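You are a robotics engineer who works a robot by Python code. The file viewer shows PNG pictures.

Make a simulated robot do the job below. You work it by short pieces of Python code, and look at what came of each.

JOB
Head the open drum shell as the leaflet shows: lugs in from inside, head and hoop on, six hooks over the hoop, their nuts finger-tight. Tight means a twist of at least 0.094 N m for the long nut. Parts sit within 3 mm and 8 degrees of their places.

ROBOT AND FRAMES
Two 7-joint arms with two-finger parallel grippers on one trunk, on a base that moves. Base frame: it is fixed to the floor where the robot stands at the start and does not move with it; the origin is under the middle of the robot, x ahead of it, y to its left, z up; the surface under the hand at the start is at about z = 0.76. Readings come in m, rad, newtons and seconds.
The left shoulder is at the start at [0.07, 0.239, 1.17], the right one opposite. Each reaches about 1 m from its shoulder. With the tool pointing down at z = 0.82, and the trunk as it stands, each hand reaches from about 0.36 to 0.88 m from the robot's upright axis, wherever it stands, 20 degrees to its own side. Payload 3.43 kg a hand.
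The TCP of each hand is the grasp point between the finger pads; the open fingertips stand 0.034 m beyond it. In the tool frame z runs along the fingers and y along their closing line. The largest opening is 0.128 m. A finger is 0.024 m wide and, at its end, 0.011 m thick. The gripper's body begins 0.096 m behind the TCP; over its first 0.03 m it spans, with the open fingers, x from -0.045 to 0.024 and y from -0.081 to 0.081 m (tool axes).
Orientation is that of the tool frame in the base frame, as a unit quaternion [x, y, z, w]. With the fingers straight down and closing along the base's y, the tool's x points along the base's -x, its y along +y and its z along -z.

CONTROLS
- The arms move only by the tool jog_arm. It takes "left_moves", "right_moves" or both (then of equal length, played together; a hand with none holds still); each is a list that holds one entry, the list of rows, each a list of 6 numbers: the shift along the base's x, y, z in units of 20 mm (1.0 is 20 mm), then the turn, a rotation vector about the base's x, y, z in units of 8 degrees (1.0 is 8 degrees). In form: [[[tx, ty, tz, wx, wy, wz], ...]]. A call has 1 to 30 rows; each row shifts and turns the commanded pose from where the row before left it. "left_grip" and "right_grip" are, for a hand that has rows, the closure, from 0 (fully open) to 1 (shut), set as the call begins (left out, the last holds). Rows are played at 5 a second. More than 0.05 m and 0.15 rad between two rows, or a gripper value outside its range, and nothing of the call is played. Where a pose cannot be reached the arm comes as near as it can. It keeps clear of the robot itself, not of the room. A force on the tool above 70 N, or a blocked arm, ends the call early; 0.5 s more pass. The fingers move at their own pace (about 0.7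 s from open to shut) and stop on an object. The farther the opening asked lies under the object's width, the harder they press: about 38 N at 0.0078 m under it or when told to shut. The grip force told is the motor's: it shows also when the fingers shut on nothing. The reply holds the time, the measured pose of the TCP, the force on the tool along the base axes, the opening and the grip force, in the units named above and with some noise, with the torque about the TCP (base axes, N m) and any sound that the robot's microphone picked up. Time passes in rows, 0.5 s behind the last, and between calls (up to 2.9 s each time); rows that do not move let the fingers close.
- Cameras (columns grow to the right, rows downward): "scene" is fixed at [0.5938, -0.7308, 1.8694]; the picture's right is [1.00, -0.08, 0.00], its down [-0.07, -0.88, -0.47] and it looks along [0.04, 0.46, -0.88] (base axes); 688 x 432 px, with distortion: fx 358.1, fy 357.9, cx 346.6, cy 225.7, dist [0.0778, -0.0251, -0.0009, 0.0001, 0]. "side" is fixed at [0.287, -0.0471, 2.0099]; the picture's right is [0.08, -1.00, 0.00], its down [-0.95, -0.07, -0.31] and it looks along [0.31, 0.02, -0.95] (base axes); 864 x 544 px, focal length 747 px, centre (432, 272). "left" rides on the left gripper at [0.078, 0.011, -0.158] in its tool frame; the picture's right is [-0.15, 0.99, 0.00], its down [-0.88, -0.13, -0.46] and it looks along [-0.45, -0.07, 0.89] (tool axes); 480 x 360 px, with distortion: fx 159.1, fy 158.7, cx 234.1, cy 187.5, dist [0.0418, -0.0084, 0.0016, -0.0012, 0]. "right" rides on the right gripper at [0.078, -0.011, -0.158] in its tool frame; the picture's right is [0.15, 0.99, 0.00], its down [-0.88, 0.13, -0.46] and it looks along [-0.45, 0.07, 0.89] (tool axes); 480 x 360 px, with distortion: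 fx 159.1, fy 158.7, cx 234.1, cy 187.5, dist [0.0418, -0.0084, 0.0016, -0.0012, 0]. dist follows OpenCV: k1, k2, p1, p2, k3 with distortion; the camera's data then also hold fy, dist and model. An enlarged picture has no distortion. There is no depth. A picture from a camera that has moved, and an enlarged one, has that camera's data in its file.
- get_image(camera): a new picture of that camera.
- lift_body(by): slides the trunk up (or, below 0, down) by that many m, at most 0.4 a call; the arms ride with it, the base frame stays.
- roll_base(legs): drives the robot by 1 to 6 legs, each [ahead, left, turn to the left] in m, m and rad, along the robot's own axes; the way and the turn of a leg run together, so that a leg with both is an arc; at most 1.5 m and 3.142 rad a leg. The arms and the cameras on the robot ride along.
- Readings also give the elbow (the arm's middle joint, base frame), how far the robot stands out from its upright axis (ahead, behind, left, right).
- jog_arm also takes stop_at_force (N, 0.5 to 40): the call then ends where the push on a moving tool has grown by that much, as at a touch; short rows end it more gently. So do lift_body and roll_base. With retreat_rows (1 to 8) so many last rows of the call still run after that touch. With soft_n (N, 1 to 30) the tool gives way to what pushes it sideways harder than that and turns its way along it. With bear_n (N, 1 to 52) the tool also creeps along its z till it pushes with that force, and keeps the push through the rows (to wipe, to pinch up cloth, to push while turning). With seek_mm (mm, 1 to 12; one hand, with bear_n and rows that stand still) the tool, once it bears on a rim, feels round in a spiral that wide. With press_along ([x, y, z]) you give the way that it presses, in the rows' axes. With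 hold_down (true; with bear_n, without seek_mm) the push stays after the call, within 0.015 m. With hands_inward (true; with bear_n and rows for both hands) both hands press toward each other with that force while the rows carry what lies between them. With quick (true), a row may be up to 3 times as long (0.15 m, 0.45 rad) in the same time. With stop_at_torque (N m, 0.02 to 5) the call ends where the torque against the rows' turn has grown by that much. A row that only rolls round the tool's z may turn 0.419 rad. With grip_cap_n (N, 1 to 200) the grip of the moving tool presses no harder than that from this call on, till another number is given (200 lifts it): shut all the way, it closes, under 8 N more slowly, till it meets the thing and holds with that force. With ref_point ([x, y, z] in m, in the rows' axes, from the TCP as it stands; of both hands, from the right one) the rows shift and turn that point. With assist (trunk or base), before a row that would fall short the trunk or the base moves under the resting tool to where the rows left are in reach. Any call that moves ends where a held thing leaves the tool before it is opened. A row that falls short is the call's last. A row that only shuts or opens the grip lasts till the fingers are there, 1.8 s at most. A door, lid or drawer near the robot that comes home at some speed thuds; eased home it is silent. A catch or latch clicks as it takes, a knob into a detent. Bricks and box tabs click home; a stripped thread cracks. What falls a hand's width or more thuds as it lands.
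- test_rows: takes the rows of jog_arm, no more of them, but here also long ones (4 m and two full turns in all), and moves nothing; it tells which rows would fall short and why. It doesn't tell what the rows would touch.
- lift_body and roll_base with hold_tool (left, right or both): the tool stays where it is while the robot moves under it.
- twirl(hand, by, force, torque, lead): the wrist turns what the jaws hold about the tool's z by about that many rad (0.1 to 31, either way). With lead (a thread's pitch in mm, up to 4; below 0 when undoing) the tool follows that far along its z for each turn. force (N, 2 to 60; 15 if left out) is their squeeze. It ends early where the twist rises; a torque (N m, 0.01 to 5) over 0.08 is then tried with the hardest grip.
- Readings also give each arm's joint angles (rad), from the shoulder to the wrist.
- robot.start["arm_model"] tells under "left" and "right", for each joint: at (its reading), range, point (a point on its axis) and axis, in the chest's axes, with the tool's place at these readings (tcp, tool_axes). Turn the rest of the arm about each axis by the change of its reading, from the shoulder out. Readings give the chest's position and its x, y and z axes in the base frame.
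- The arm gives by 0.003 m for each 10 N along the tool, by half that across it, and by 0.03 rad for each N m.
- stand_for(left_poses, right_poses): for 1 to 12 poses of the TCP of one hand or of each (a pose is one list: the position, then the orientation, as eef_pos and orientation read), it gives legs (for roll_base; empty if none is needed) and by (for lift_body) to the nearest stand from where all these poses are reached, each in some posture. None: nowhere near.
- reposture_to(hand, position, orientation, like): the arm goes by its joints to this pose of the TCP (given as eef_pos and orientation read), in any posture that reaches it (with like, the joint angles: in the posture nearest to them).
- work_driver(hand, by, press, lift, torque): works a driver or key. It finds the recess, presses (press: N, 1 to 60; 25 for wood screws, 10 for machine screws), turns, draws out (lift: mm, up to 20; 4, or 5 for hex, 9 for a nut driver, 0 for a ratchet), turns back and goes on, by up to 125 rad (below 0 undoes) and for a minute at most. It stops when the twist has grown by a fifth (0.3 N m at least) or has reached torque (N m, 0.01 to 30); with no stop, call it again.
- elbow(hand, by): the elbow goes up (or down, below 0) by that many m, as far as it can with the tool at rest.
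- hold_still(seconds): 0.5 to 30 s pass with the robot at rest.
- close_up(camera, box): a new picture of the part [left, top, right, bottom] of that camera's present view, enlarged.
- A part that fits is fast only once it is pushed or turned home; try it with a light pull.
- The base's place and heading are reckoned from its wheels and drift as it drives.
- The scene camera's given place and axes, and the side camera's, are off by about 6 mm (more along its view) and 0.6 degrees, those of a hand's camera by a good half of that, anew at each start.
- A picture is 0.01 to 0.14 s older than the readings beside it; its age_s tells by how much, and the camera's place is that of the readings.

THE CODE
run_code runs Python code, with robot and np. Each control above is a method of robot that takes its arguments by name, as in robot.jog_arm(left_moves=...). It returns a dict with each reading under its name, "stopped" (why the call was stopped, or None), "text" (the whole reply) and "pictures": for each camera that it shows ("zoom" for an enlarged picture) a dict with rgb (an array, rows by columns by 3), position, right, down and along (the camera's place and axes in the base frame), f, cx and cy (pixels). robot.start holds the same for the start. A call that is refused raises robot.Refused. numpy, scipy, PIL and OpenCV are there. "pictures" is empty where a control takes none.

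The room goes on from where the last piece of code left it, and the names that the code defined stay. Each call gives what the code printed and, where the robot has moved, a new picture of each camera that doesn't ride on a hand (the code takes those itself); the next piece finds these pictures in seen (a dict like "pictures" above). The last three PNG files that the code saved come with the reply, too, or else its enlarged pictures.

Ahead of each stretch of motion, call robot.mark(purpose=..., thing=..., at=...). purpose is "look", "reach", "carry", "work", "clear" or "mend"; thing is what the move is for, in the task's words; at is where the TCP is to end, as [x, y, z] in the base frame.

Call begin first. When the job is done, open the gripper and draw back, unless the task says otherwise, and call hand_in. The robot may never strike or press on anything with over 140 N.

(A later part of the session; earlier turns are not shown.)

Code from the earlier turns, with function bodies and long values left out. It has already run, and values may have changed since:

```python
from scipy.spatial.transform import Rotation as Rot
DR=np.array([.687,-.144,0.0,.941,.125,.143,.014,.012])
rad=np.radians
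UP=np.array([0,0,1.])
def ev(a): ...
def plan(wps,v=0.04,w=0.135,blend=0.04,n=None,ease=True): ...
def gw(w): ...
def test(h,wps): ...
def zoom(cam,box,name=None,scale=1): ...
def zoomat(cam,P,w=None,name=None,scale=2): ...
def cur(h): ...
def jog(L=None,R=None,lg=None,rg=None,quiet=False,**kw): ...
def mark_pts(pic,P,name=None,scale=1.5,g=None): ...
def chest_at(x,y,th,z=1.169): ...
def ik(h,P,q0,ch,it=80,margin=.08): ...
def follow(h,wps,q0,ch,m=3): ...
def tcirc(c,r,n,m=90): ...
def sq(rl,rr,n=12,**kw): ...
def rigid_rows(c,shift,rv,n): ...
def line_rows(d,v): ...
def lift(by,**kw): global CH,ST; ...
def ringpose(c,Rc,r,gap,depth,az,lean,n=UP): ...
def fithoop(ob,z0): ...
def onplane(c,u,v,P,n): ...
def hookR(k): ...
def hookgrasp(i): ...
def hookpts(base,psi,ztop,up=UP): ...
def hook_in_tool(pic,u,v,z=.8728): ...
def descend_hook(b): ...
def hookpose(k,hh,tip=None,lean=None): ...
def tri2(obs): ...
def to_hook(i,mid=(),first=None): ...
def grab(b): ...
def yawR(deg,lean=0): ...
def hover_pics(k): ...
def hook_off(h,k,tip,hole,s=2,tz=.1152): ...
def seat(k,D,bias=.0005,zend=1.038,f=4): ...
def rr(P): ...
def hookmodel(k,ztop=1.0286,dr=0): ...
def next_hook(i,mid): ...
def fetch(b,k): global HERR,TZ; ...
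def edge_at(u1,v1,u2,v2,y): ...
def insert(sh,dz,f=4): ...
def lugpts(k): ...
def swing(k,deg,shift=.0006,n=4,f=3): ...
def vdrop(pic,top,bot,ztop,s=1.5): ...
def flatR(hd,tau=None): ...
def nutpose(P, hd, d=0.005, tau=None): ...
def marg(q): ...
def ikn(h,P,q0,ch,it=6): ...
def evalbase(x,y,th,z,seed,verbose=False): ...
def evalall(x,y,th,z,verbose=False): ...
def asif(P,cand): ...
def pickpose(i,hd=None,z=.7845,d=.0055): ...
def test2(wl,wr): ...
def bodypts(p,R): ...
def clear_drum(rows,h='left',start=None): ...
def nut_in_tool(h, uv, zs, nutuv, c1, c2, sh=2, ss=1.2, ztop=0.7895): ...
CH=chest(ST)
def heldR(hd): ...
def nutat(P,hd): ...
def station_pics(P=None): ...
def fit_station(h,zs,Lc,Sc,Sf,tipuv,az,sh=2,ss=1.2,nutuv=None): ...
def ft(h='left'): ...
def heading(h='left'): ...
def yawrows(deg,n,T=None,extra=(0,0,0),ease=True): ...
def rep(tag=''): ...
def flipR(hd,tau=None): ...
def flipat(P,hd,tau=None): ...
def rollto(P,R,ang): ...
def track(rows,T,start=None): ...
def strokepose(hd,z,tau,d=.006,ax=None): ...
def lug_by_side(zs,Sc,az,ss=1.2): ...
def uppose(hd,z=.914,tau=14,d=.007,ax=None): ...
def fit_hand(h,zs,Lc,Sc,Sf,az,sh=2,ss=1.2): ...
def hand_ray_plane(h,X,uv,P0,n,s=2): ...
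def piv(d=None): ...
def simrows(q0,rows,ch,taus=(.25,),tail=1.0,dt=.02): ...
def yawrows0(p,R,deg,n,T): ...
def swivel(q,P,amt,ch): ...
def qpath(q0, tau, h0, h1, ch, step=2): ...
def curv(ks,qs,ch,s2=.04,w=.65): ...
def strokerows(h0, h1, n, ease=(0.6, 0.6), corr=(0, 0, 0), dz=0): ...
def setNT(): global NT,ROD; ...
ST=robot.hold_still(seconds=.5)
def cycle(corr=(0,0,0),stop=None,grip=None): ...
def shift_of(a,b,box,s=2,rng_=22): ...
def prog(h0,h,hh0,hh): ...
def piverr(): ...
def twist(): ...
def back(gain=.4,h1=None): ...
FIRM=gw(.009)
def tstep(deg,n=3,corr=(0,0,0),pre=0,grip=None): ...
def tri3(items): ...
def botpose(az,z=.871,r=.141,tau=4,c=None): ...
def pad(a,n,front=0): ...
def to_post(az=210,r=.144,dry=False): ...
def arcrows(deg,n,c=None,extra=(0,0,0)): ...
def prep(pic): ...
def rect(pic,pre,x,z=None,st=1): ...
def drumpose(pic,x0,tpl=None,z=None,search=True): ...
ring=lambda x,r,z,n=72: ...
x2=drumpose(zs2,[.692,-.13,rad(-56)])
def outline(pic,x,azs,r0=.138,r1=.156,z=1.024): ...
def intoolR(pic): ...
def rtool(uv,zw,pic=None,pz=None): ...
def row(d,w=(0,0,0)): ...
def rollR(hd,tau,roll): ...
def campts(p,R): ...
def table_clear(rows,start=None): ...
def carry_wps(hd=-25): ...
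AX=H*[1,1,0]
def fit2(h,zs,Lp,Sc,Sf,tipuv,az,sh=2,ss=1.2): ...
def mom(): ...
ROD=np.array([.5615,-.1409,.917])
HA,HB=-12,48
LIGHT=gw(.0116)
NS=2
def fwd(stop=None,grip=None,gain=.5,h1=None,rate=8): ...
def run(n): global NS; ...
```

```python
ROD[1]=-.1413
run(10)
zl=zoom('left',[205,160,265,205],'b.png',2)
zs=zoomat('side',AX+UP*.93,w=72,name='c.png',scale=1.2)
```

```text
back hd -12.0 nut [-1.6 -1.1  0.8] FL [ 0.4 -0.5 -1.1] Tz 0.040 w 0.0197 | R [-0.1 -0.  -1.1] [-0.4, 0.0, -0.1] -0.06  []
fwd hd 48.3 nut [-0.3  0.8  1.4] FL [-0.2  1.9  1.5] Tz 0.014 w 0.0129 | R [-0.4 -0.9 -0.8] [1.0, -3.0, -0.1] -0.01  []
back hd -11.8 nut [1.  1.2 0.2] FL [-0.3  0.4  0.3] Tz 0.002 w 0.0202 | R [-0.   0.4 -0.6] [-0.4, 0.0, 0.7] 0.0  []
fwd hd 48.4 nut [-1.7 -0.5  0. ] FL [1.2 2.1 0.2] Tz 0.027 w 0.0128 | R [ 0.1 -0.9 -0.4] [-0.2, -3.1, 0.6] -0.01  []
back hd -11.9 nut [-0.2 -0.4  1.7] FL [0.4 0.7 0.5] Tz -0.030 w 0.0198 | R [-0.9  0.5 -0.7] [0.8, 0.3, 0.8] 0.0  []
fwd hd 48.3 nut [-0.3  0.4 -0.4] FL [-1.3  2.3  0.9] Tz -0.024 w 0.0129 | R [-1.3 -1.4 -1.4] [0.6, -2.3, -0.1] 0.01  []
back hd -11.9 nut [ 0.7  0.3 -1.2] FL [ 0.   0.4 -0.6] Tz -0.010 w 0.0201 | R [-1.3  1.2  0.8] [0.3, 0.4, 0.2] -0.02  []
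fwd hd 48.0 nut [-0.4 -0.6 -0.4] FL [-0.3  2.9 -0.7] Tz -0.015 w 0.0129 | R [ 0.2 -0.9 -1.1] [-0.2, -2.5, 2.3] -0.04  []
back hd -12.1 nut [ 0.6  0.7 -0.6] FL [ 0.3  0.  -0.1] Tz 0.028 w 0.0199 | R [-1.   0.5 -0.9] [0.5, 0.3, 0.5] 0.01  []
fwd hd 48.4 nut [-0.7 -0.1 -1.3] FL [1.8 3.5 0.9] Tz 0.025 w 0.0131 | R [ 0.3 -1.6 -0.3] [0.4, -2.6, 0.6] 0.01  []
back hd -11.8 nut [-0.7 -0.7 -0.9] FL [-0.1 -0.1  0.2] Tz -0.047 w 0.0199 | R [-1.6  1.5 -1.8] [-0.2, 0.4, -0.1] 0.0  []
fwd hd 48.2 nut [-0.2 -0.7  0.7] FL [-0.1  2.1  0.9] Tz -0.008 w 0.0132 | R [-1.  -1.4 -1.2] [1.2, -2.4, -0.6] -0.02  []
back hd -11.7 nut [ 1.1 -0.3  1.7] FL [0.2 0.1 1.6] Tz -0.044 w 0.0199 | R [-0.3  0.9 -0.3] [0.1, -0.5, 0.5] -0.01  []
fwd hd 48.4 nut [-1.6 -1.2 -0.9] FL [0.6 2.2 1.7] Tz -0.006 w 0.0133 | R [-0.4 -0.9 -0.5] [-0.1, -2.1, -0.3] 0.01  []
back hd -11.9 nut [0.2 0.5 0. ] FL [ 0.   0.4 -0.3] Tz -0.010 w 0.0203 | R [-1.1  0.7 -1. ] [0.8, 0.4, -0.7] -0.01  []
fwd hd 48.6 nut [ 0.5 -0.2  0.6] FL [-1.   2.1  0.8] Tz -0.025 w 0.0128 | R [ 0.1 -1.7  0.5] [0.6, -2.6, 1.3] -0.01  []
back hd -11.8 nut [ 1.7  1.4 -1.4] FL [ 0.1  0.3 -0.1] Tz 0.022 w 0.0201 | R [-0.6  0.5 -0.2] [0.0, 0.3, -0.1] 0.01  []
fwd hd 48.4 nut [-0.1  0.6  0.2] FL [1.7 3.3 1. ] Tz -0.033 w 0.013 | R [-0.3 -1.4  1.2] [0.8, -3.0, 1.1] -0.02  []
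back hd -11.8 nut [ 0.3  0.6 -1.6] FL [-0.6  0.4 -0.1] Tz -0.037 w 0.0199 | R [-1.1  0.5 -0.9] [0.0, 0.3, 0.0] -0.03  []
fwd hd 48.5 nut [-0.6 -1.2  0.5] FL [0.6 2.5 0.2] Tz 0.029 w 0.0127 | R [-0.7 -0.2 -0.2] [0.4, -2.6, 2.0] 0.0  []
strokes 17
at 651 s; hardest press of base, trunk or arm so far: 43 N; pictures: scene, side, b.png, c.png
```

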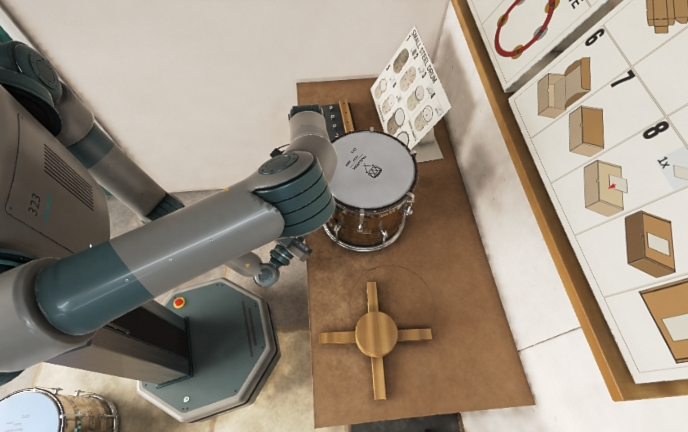

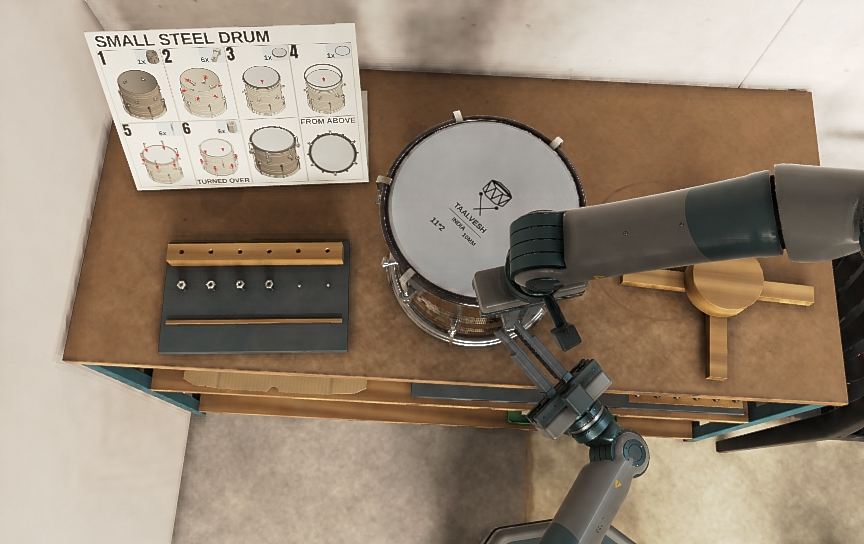

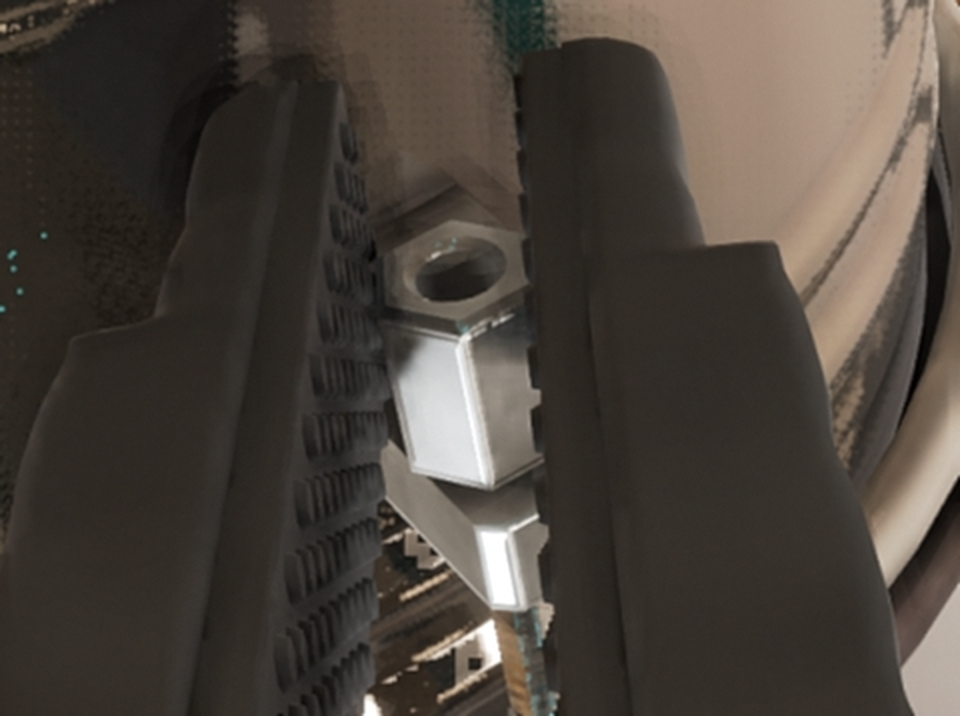

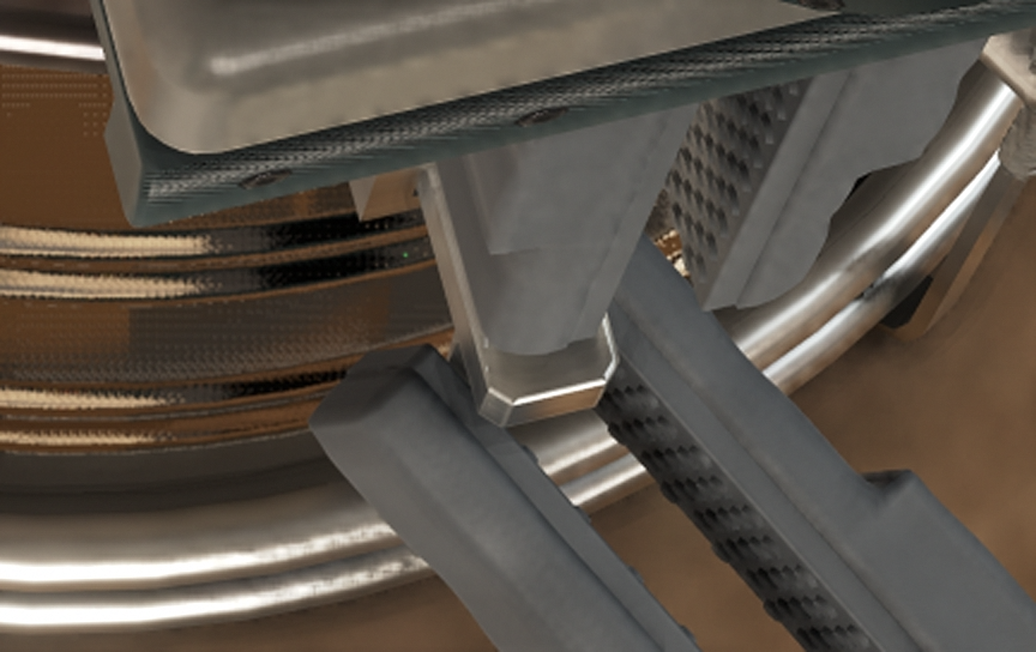

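```python
run(11)
zl=zoom('left',[205,160,265,205],'b.png',2)
zs=zoomat('side',AX+UP*.93,w=72,name='c.png',scale=1.2)
```

```text
back hd -11.9 nut [0.5 0.5 0.5] FL [ 0.  -0.6  0.4] Tz 0.035 w 0.0198 | R [ 0.   0.  -1.1] [0.8, 0.9, -0.4] 0.0  []
fwd hd 48.3 nut [-0.7  0.7  0.4] FL [1.4 0.9 0.8] Tz 0.001 w 0.0129 | R [-0.9 -1.4 -1.4] [0.6, -2.0, 0.6] 0.01  []
back hd -12.0 nut [-0.9  1.4  0. ] FL [-0.6  0.1  0.7] Tz 0.051 w 0.0196 | R [-1.3  0.9 -0.2] [0.2, 0.3, -1.2] 0.02  []
fwd hd 48.4 nut [ 0.3  0.2 -0.3] FL [1.3 2.7 0.3] Tz 0.019 w 0.013 | R [-0.3 -1.5  0.3] [0.7, -2.5, 0.1] 0.02  []
back hd -11.7 nut [-1.   0.1 -1.5] FL [ 0.3 -0.1 -0.2] Tz 0.011 w 0.0196 | R [-1.1  0.6  0.1] [-0.9, 0.0, 0.7] 0.03  []
fwd hd 48.1 nut [ 0.3 -0.4  0.2] FL [0.1 2.  0.9] Tz -0.002 w 0.0129 | R [ 0.2 -2.6 -0.8] [-0.1, -3.1, 1.3] 0.03  []
back hd -11.8 nut [-0.4  0.9  0.8] FL [-0.4  0.   0.8] Tz -0.018 w 0.0199 | R [-0.8 -0.4 -0.1] [-0.3, 0.3, 0.9] 0.02  []
fwd hd 48.5 nut [ 0.5 -0.6  0.6] FL [-0.9  3.4  1.9] Tz -0.005 w 0.0131 | R [-0.1 -1.4  0.1] [1.5, -2.5, -0.4] -0.01  []
back hd -11.8 nut [-0.8 -0.2  0.9] FL [-0.8 -0.3  1.1] Tz -0.008 w 0.0198 | R [-2.3  0.5 -1.2] [-0.2, 1.2, 0.8] 0.01  []
fwd hd 48.3 nut [-0.8 -0.8 -0.5] FL [-1.6  3.   1.6] Tz -0.031 w 0.0127 | R [ 0.  -1.1 -0.4] [2.0, -2.4, 0.0] 0.01  []
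back hd -12.0 nut [ 1.   1.  -0.2] FL [-0.1 -0.5 -0.4] Tz -0.007 w 0.0198 | R [-1.3  1.4 -1. ] [0.5, 0.2, 0.0] -0.03  []
fwd hd 48.3 nut [ 0.8 -0.7 -2.3] FL [-0.4  3.8  1.1] Tz 0.008 w 0.0131 | R [-0.4 -0.8 -1. ] [0.6, -2.8, -0.2] -0.01  []
back hd -11.9 nut [-0.8  0.1  0.7] FL [-0.3  0.4 -0.1] Tz -0.038 w 0.0202 | R [-0.8  0.4 -0.1] [0.3, 1.4, 0.4] -0.02  []
fwd hd 48.0 nut [-0.4  0.6  0.7] FL [0.  2.1 3.8] Tz -0.026 w 0.0129 | R [-0.5 -1.   0. ] [-0.2, -1.1, 0.6] 0.03  []
back hd -11.9 nut [-0.4 -0.4 -0.6] FL [ 0.5  0.7 -0.3] Tz -0.020 w 0.0201 | R [-0.4  0.8 -0.7] [0.5, -1.9, -0.2] -0.01  []
fwd hd 48.6 nut [-0.7  0.1 -1.1] FL [-0.6  3.   1.1] Tz -0.002 w 0.013 | R [-0.3 -1.7 -0.3] [0.0, -1.1, 0.3] 0.01  []
back hd -11.6 nut [ 0.1 -0.3 -0.4] FL [ 0.  -1.  -0.8] Tz 0.035 w 0.0197 | R [ 0.1  1.2 -1.1] [0.3, -0.4, -0.2] -0.01  []
fwd hd 48.5 nut [-0.4 -0.8  0.7] FL [-0.1  2.5  0.3] Tz -0.024 w 0.0129 | R [-1.2 -1.1  0.9] [-0.3, -2.1, 0.0] 0.02  []
back hd -11.9 nut [ 1.2  0.7 -0.8] FL [ 0.3 -1.2  0.2] Tz 0.048 w 0.0201 | R [-1.2 -0.7  0.9] [0.2, -2.6, 0.1] -0.05  []
fwd hd 48.2 nut [-1.1 -0.   0. ] FL [1.2 2.5 0.1] Tz -0.020 w 0.0132 | R [-1.2 -0.8  0.8] [-0.3, -0.1, -0.2] 0.09  []
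strokes 27
at 697 s; hardest press of base, trunk or arm so far: 43 N; pictures: scene, side, b.png, c.png
```

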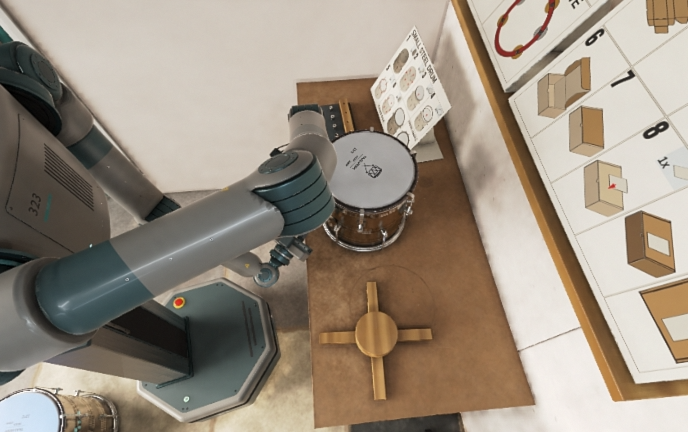

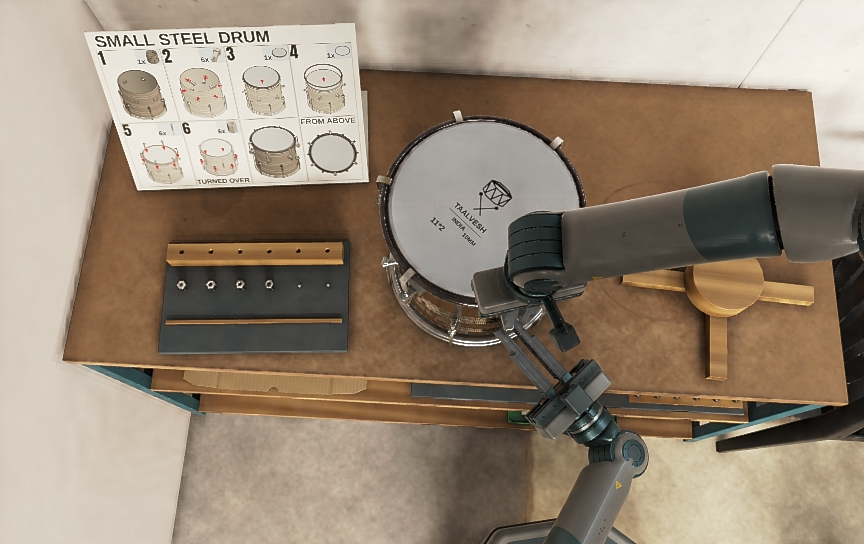

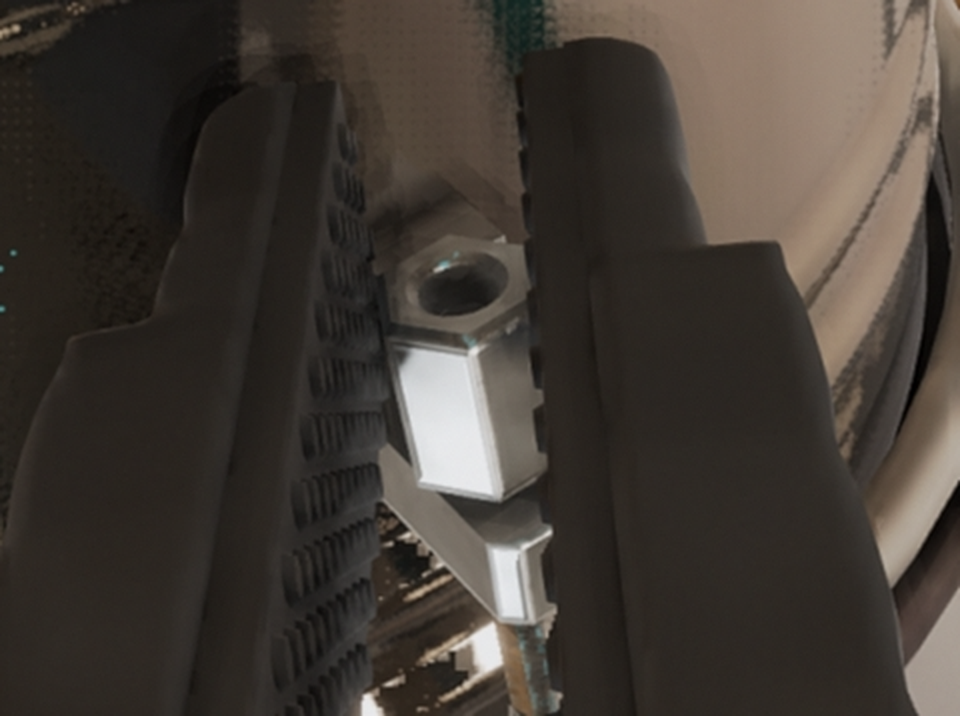

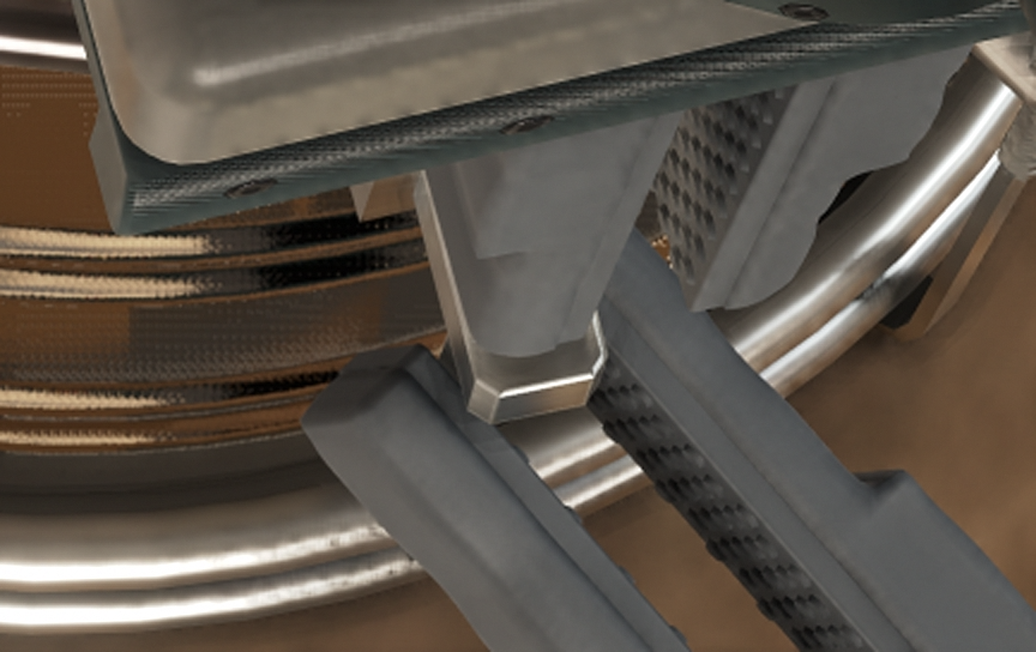

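```python
def tw2():
    L=-mom()[2]; Rr=ST['right_ft_torque'][2]; return (L+Rr)/2
def firm(nmax=8,last=.05,goal=.16):
    global NS
    for i in range(nmax):
        back(gain=.5); NS+=1
        if last<.095:
            s=fwd(stop=.27,grip=FIRM); last=tw2(); print('   twist %.3f'%last)
            if s or last>goal: break
        else:
            tstep(30,n=4,pre=1); last=tw2()
            if ST['stopped'] or last>goal: break
            tstep(30,n=4); last=tw2()
            if ST['stopped'] or last>goal: break
    print('strokes',NS,'twist %.3f'%last); return last
last=firm(5)
zl=zoom('left',[205,160,265,205],'b.png',2)
zs=zoomat('side',AX+UP*.93,w=72,name='c.png',scale=1.2)
```

```text
back hd -11.6 nut [-0.7  0.2  1.7] FL [-0.4  0.3  0.5] Tz -0.025 w 0.0188 | R [-1.2 -0.9  0.8] [-0.6, -1.4, 0.3] -0.01  []
fwd hd 48.4 nut [-0.9  0.6  1.4] FL [-1.   1.3  0.3] Tz -0.011 w 0.0125 | R [-1.2 -0.6  0.7] [0.0, -0.7, -0.5] 0.1  []
   twist 0.056
back hd -11.7 nut [ 1.7 -0.5 -0.5] FL [ 0.1  0.  -0.1] Tz -0.011 w 0.0194 | R [-1.2 -0.6  0.7] [0.5, -1.2, -0.1] -0.03  []
fwd hd 48.4 nut [-1.1  1.9  0.3] FL [0.  1.1 0.4] Tz -0.019 w 0.0123 | R [-0.4  0.8  1.1] [-0.1, 0.2, 0.0] 0.06  []
   twist 0.040
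back hd -11.8 nut [ 1.1  0.8 -0.8] FL [-0.3 -1.  -1. ] Tz 0.037 w 0.0196 | R [-0.4  0.7  1.1] [0.0, -1.4, -0.2] -0.03  []
fwd hd 48.4 nut [-0.5  1.  -0.8] FL [ 0.9  3.7 -0.7] Tz -0.035 w 0.0126 | R [-0.4  0.5  1. ] [-0.4, -0.2, -0.2] 0.04  []
   twist 0.038
back hd -11.7 nut [ 0.9 -1.1  1.1] FL [-0.4 -0.1  0.2] Tz 0.005 w 0.0193 | R [-0.4  0.4  1. ] [0.5, -1.9, -0.4] -0.03  []
fwd hd 48.0 nut [-1.4  0.4  1.6] FL [ 0.   2.9 -0.1] Tz -0.069 w 0.0124 | R [-0.4  0.4  0.9] [0.3, -0.2, -0.3] 0.08  []
   twist 0.075
back hd -11.8 nut [ 0.4 -1.9  0.8] FL [ 0.2  0.9 -0.4] Tz -0.014 w 0.0195 | R [-0.4  0.4  0.9] [-0.1, -0.9, 0.7] -0.06  []
fwd hd 48.0 nut [-0.7  1.   0.4] FL [-0.5  2.3  0.7] Tz -0.119 w 0.0125 | R [-0.4  0.4  0.8] [-0.6, 0.3, 0.0] 0.1  []
   twist 0.110
strokes 32 twist 0.110
at 722 s; hardest press of base, trunk or arm so far: 43 N; pictures: scene, side, b.png, c.png
```

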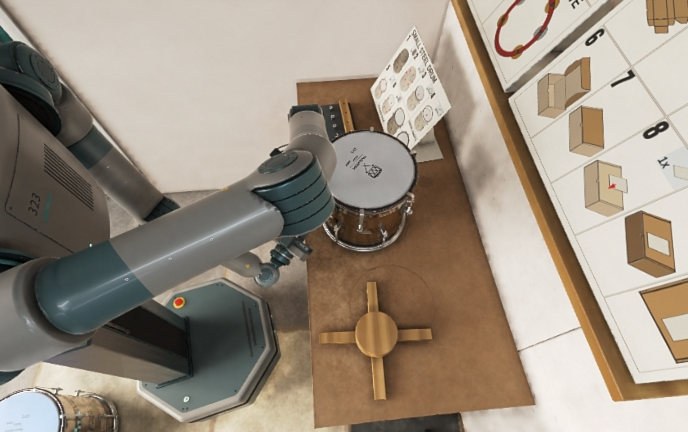

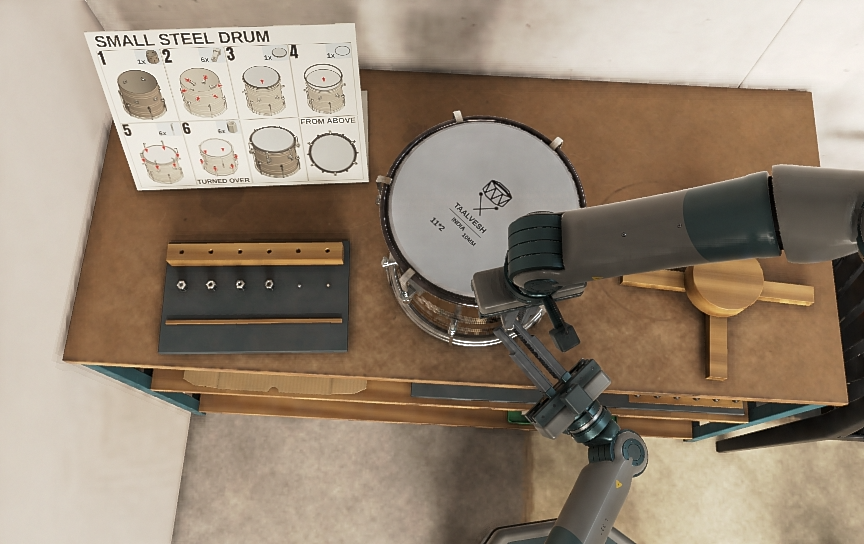

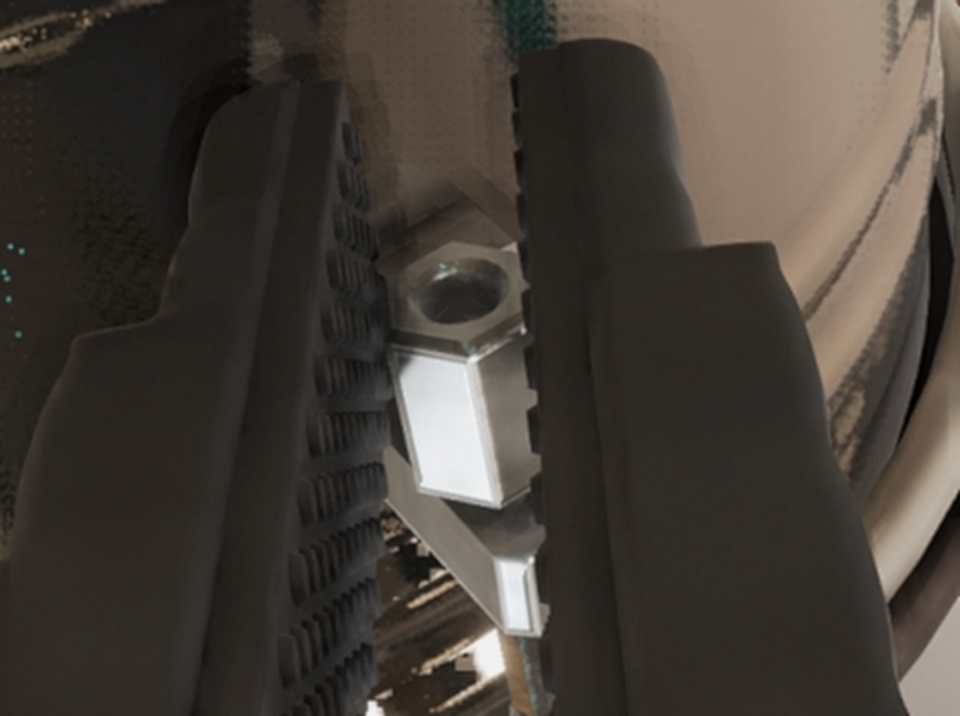

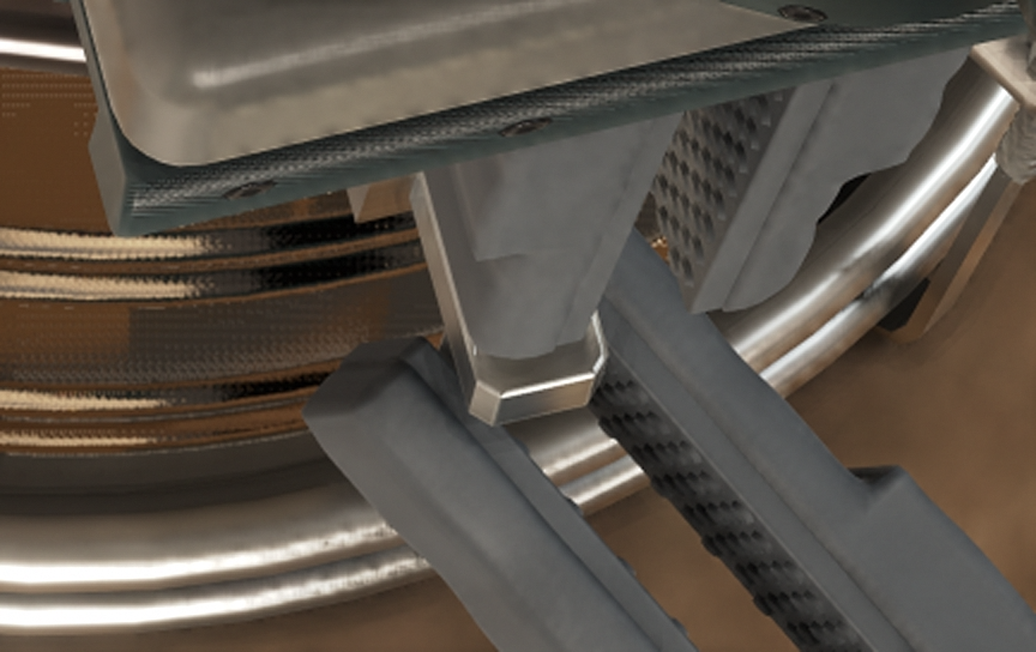

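```python
last=firm(2,last=last)
zl=zoom('left',[205,160,265,205],'b.png',2)
zs=zoomat('side',AX+UP*.93,w=72,name='c.png',scale=1.2)
zs3=zoom('side',[390,100,650,380]); x3=drumpose(zs3,x2,search=False)
```

```text
back hd -11.7 nut [ 1.6  1.2 -1.4] FL [-0.5 -0.1  0.8] Tz -0.035 w 0.0195 | R [-0.5  0.4  0.8] [-0.7, -1.4, 0.2] -0.06  []
hd 17.8 twist L 0.194 R 0.140 F [-2.15  1.11 -0.22] [0.2, -0.57, 0.07] w 0.0127 19.1  []
strokes 33 twist 0.167
drum [ 0.7114 -0.0905] deg -42.36 corr 0.97
at 726 s; hardest press of base, trunk or arm so far: 43 N; pictures: scene, side, b.png, c.png
```

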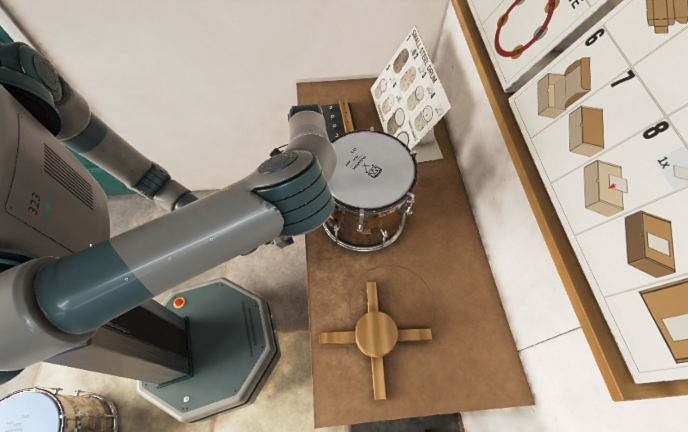

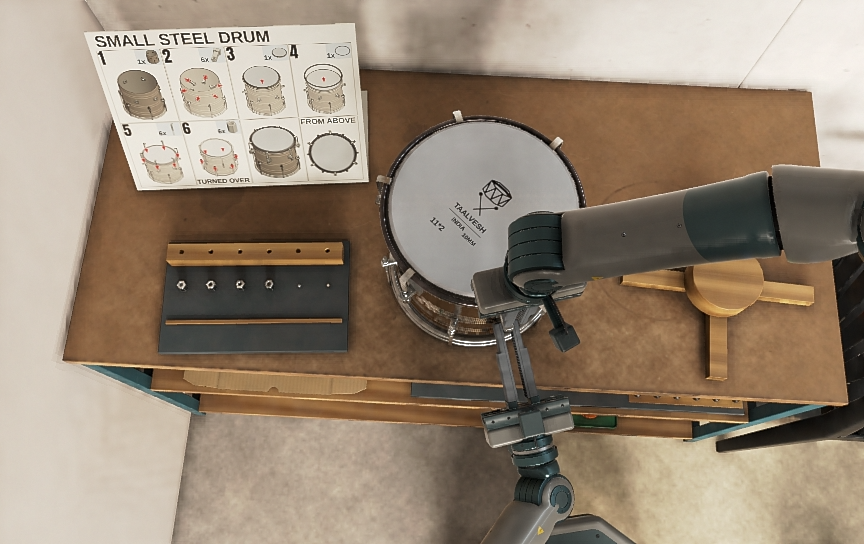

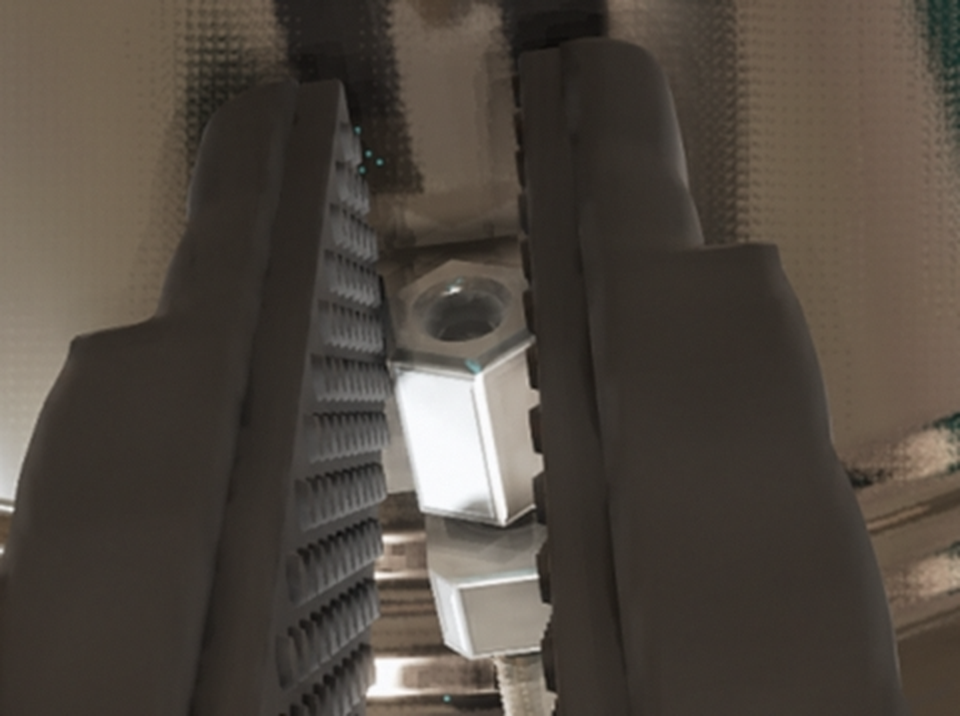

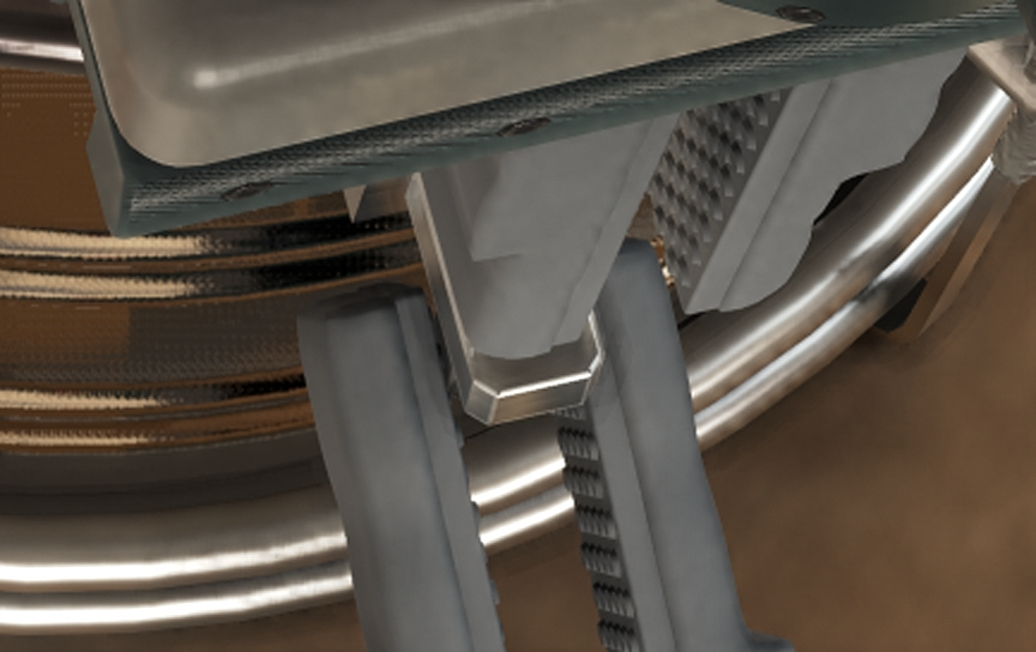

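```python
tstep(15,n=3); print(tw2())
zc=zoomat('scene',np.array([x2[0],x2[1],.95]),w=120,name='a.png',scale=1.8)
zr=zoom('right',[170,130,310,235],'b.png',2)
```

```text
hd 33.4 twist L 0.153 R 0.160 F [-0.32  4.61  0.08] [-1.28, -1.34, 0.41] w 0.0139 23.2  []
0.1565
at 727 s; hardest press of base, trunk or arm so far: 43 N; pictures: scene, side, a.png, b.png
```

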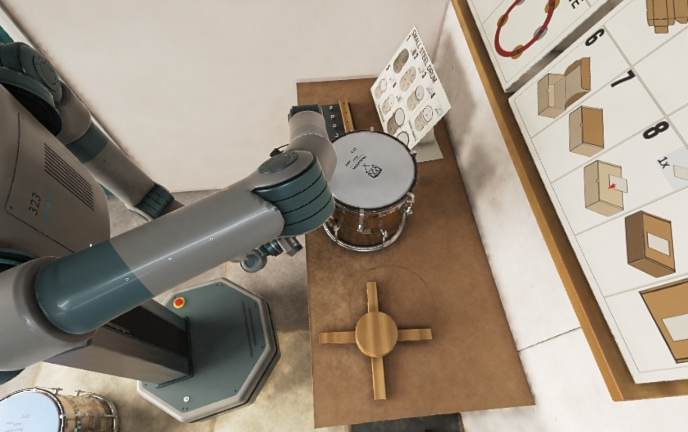

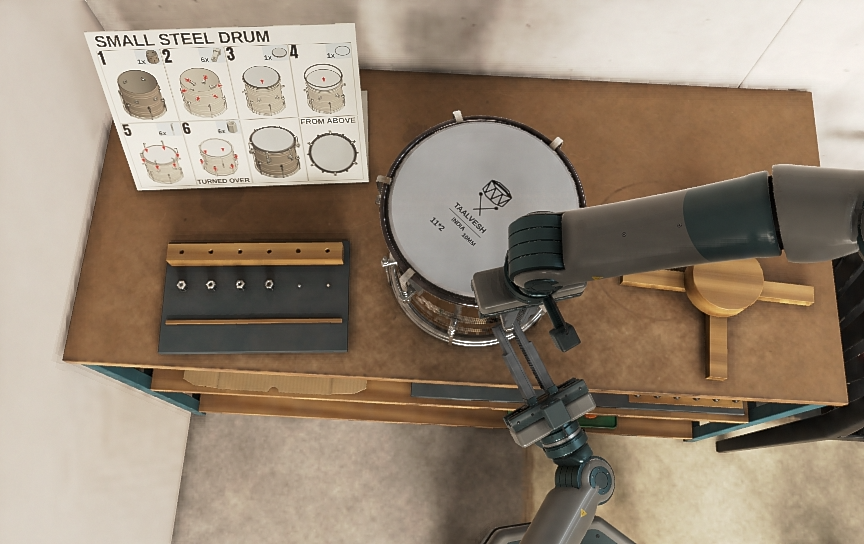

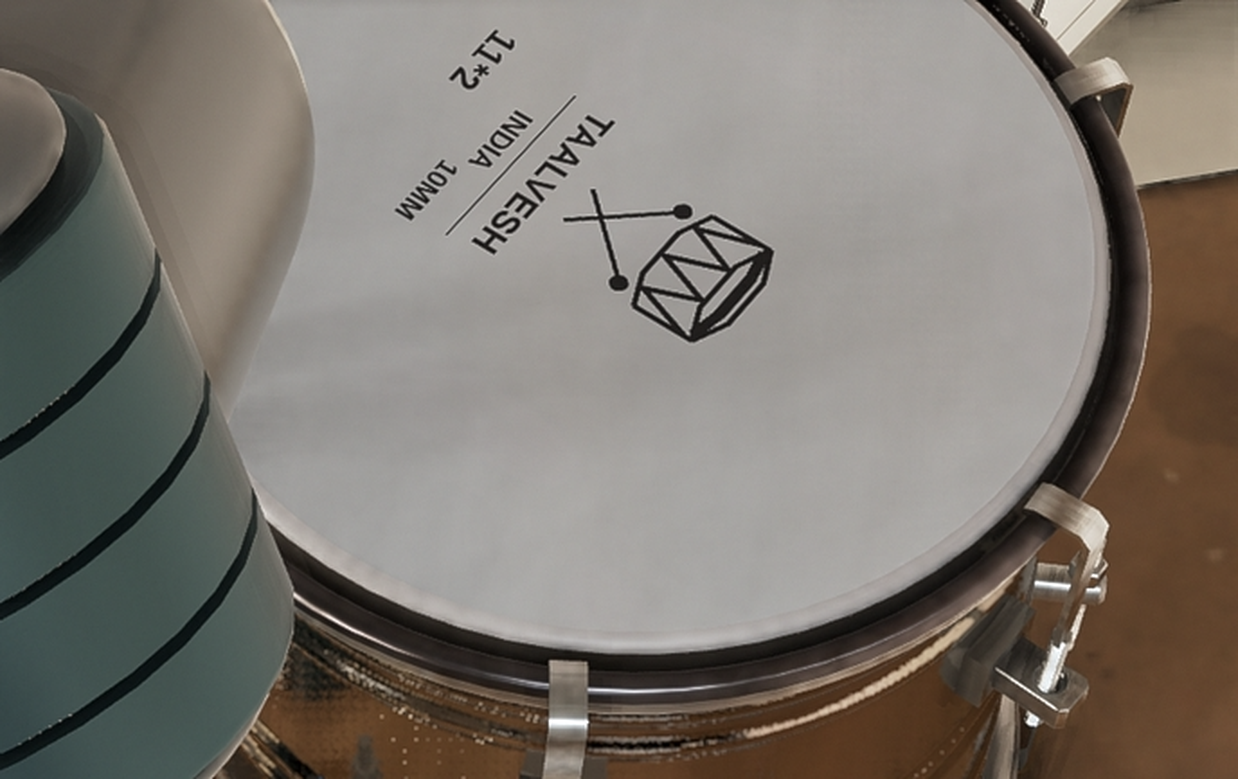

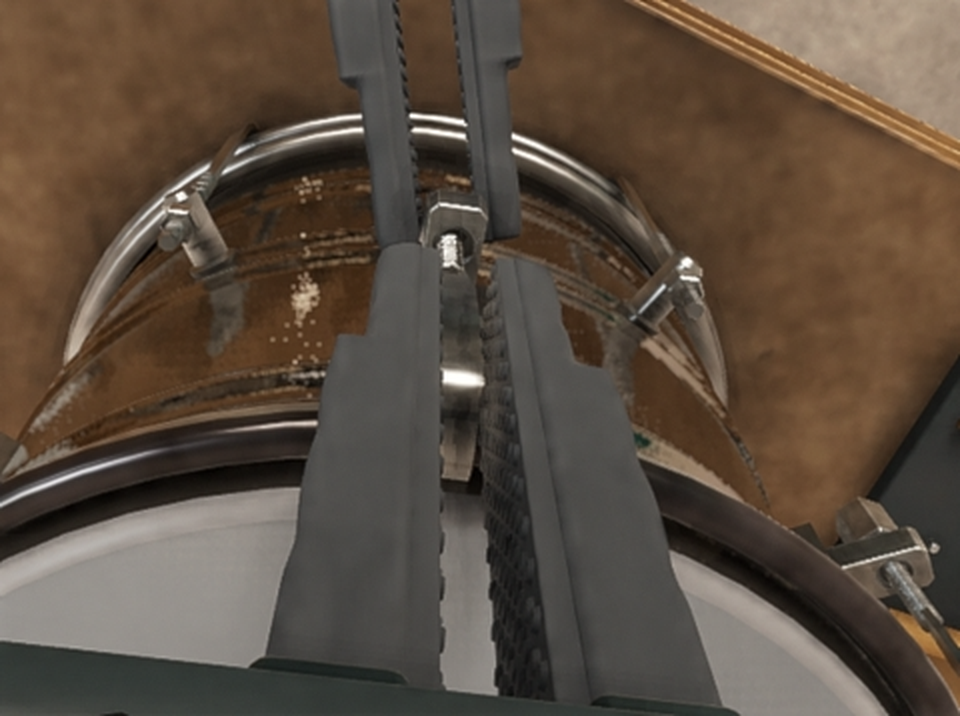

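```python
DR[:3]=[.7105,-.0933,rad(-42.1)]
def postaz(near):
    a=np.degrees(DR[2])+29.5; return a+60*np.round((near-a)/60)
def post_wps(r=.1435):
    az=postaz(228); p,R=cur('left'); h=heading(); P=botpose(az,r=r); Pp=botpose(az,r=.185)
    b=p-ev(rad(h))*.035-UP*.002
    return [(b,R),((b+Pp[0])/2-ev(rad((h+az-180)/2))*.012,rollR((h+az-180)/2,-6,-90)),Pp,P]
def rotpose(P,deg,sh=(0,0,0),c=None):
    c=np.r_[(DR if c is None else c)[:2],0]; Q=Rot.from_rotvec(UP*rad(deg)).as_matrix(); return c+Q@(P[0]-c)+np.array(sh),Q@P[1]
wl=post_wps(); a=plan([cur('left')]+wl,v=.02,blend=.012); print(len(a),table_clear(a))
w,o=follow('left',wl+[rotpose(wl[-1],d) for d in(-20,-40,-60)],np.array(ST['left_joint angles']),CH,m=8); print(w)
for qq,e,el in o: print(qq.round(2),round(e,4),el.round(3))
w,o=follow('right',[rotpose(cur('right'),d) for d in(-20,-40,-60)],np.array(ST['right_joint angles']),CH,m=8); print(w)
for qq,e,el in o: print(qq.round(2),round(e,4),el.round(3))
print(test('left',wl+[rotpose(wl[-1],d) for d in(-20,-40,-60)])); print(test('right',[rotpose(cur('right'),d) for d in(-20,-40,-60)]))
az=postaz(228); PP=np.array([np.r_[DR[:2],z]+ev(rad(az))*r for r,z in((.159,.871),(.136,.871),(.152,.9))])
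zz=zoomat('side',PP[0],w=72); mark_pts(zz,PP,'a.png',1.2); mark_pts(zr,PP,'b.png',2);
```

```text
30 [0.063 0.075 0.088 0.089 0.081 0.074 0.068 0.064 0.061 0.06  0.061 0.063 0.058 0.051 0.045 0.045 0.046 0.05  0.054 0.059 0.065 0.071 0.078 0.085 0.092 0.088
 0.077 0.075 0.075 0.075]
3.145981272672325e-05
[-0.01  0.05 -0.79  1.36 -1.93 -1.24  1.95] 0.0 [ 0.052 -0.133  0.958]
[-0.07 -0.23 -0.57  1.27 -2.03 -1.14  0.31] 0.0 [ 0.057 -0.244  0.973]
[ 0.07 -0.32 -0.62  1.11 -1.78 -1.3  -1.38] 0.0 [ 0.12  -0.271  0.99 ]
[ 0.12 -0.3  -0.58  1.09 -1.74 -1.26 -1.38] 0.0 [ 0.141 -0.255  0.99 ]
[-0.05  0.01 -0.64  1.51 -1.59 -0.89 -1.49] 0.0 [ 0.041 -0.149  0.958]
[-0.08  0.34 -0.65  1.67 -1.48 -0.57 -1.38] 0.0 [ 0.001 -0.015  0.976]
[ 0.11  0.68 -0.86  1.6  -1.85 -0.42 -0.67] 0.0 [0.035 0.124 1.043]
0.048652295378589804
[ 1.7  -0.22 -2.12  1.24 -1.23  1.07 -1.54] 0.0001 [ 0.513 -0.39   1.424]
[ 1.54 -0.32 -1.92  0.93 -1.38  1.27 -1.3 ] 0.0002 [ 0.49  -0.351  1.366]
[ 1.41 -0.32 -1.66  0.78 -1.66  1.38 -1.  ] 0.0487 [ 0.479 -0.352  1.297]
every row is in reach
right hand would fall short: row 3 (row 3: joint 2 at its end (1 is at the shoulder); short by 0.019 m and 0.122 rad; no clear posture reaches the last pose from here; it does with the base 0.1 m ahead and 0.0 to the left; it does with the tool turned by [0.192, -0.175, 0.0] rad about the base axes; with assist the robot looks for a place from which the rows are in reach)
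at 727 s; hardest press of base, trunk or arm so far: 43 N; pictures: scene, side, a.png, b.png
```

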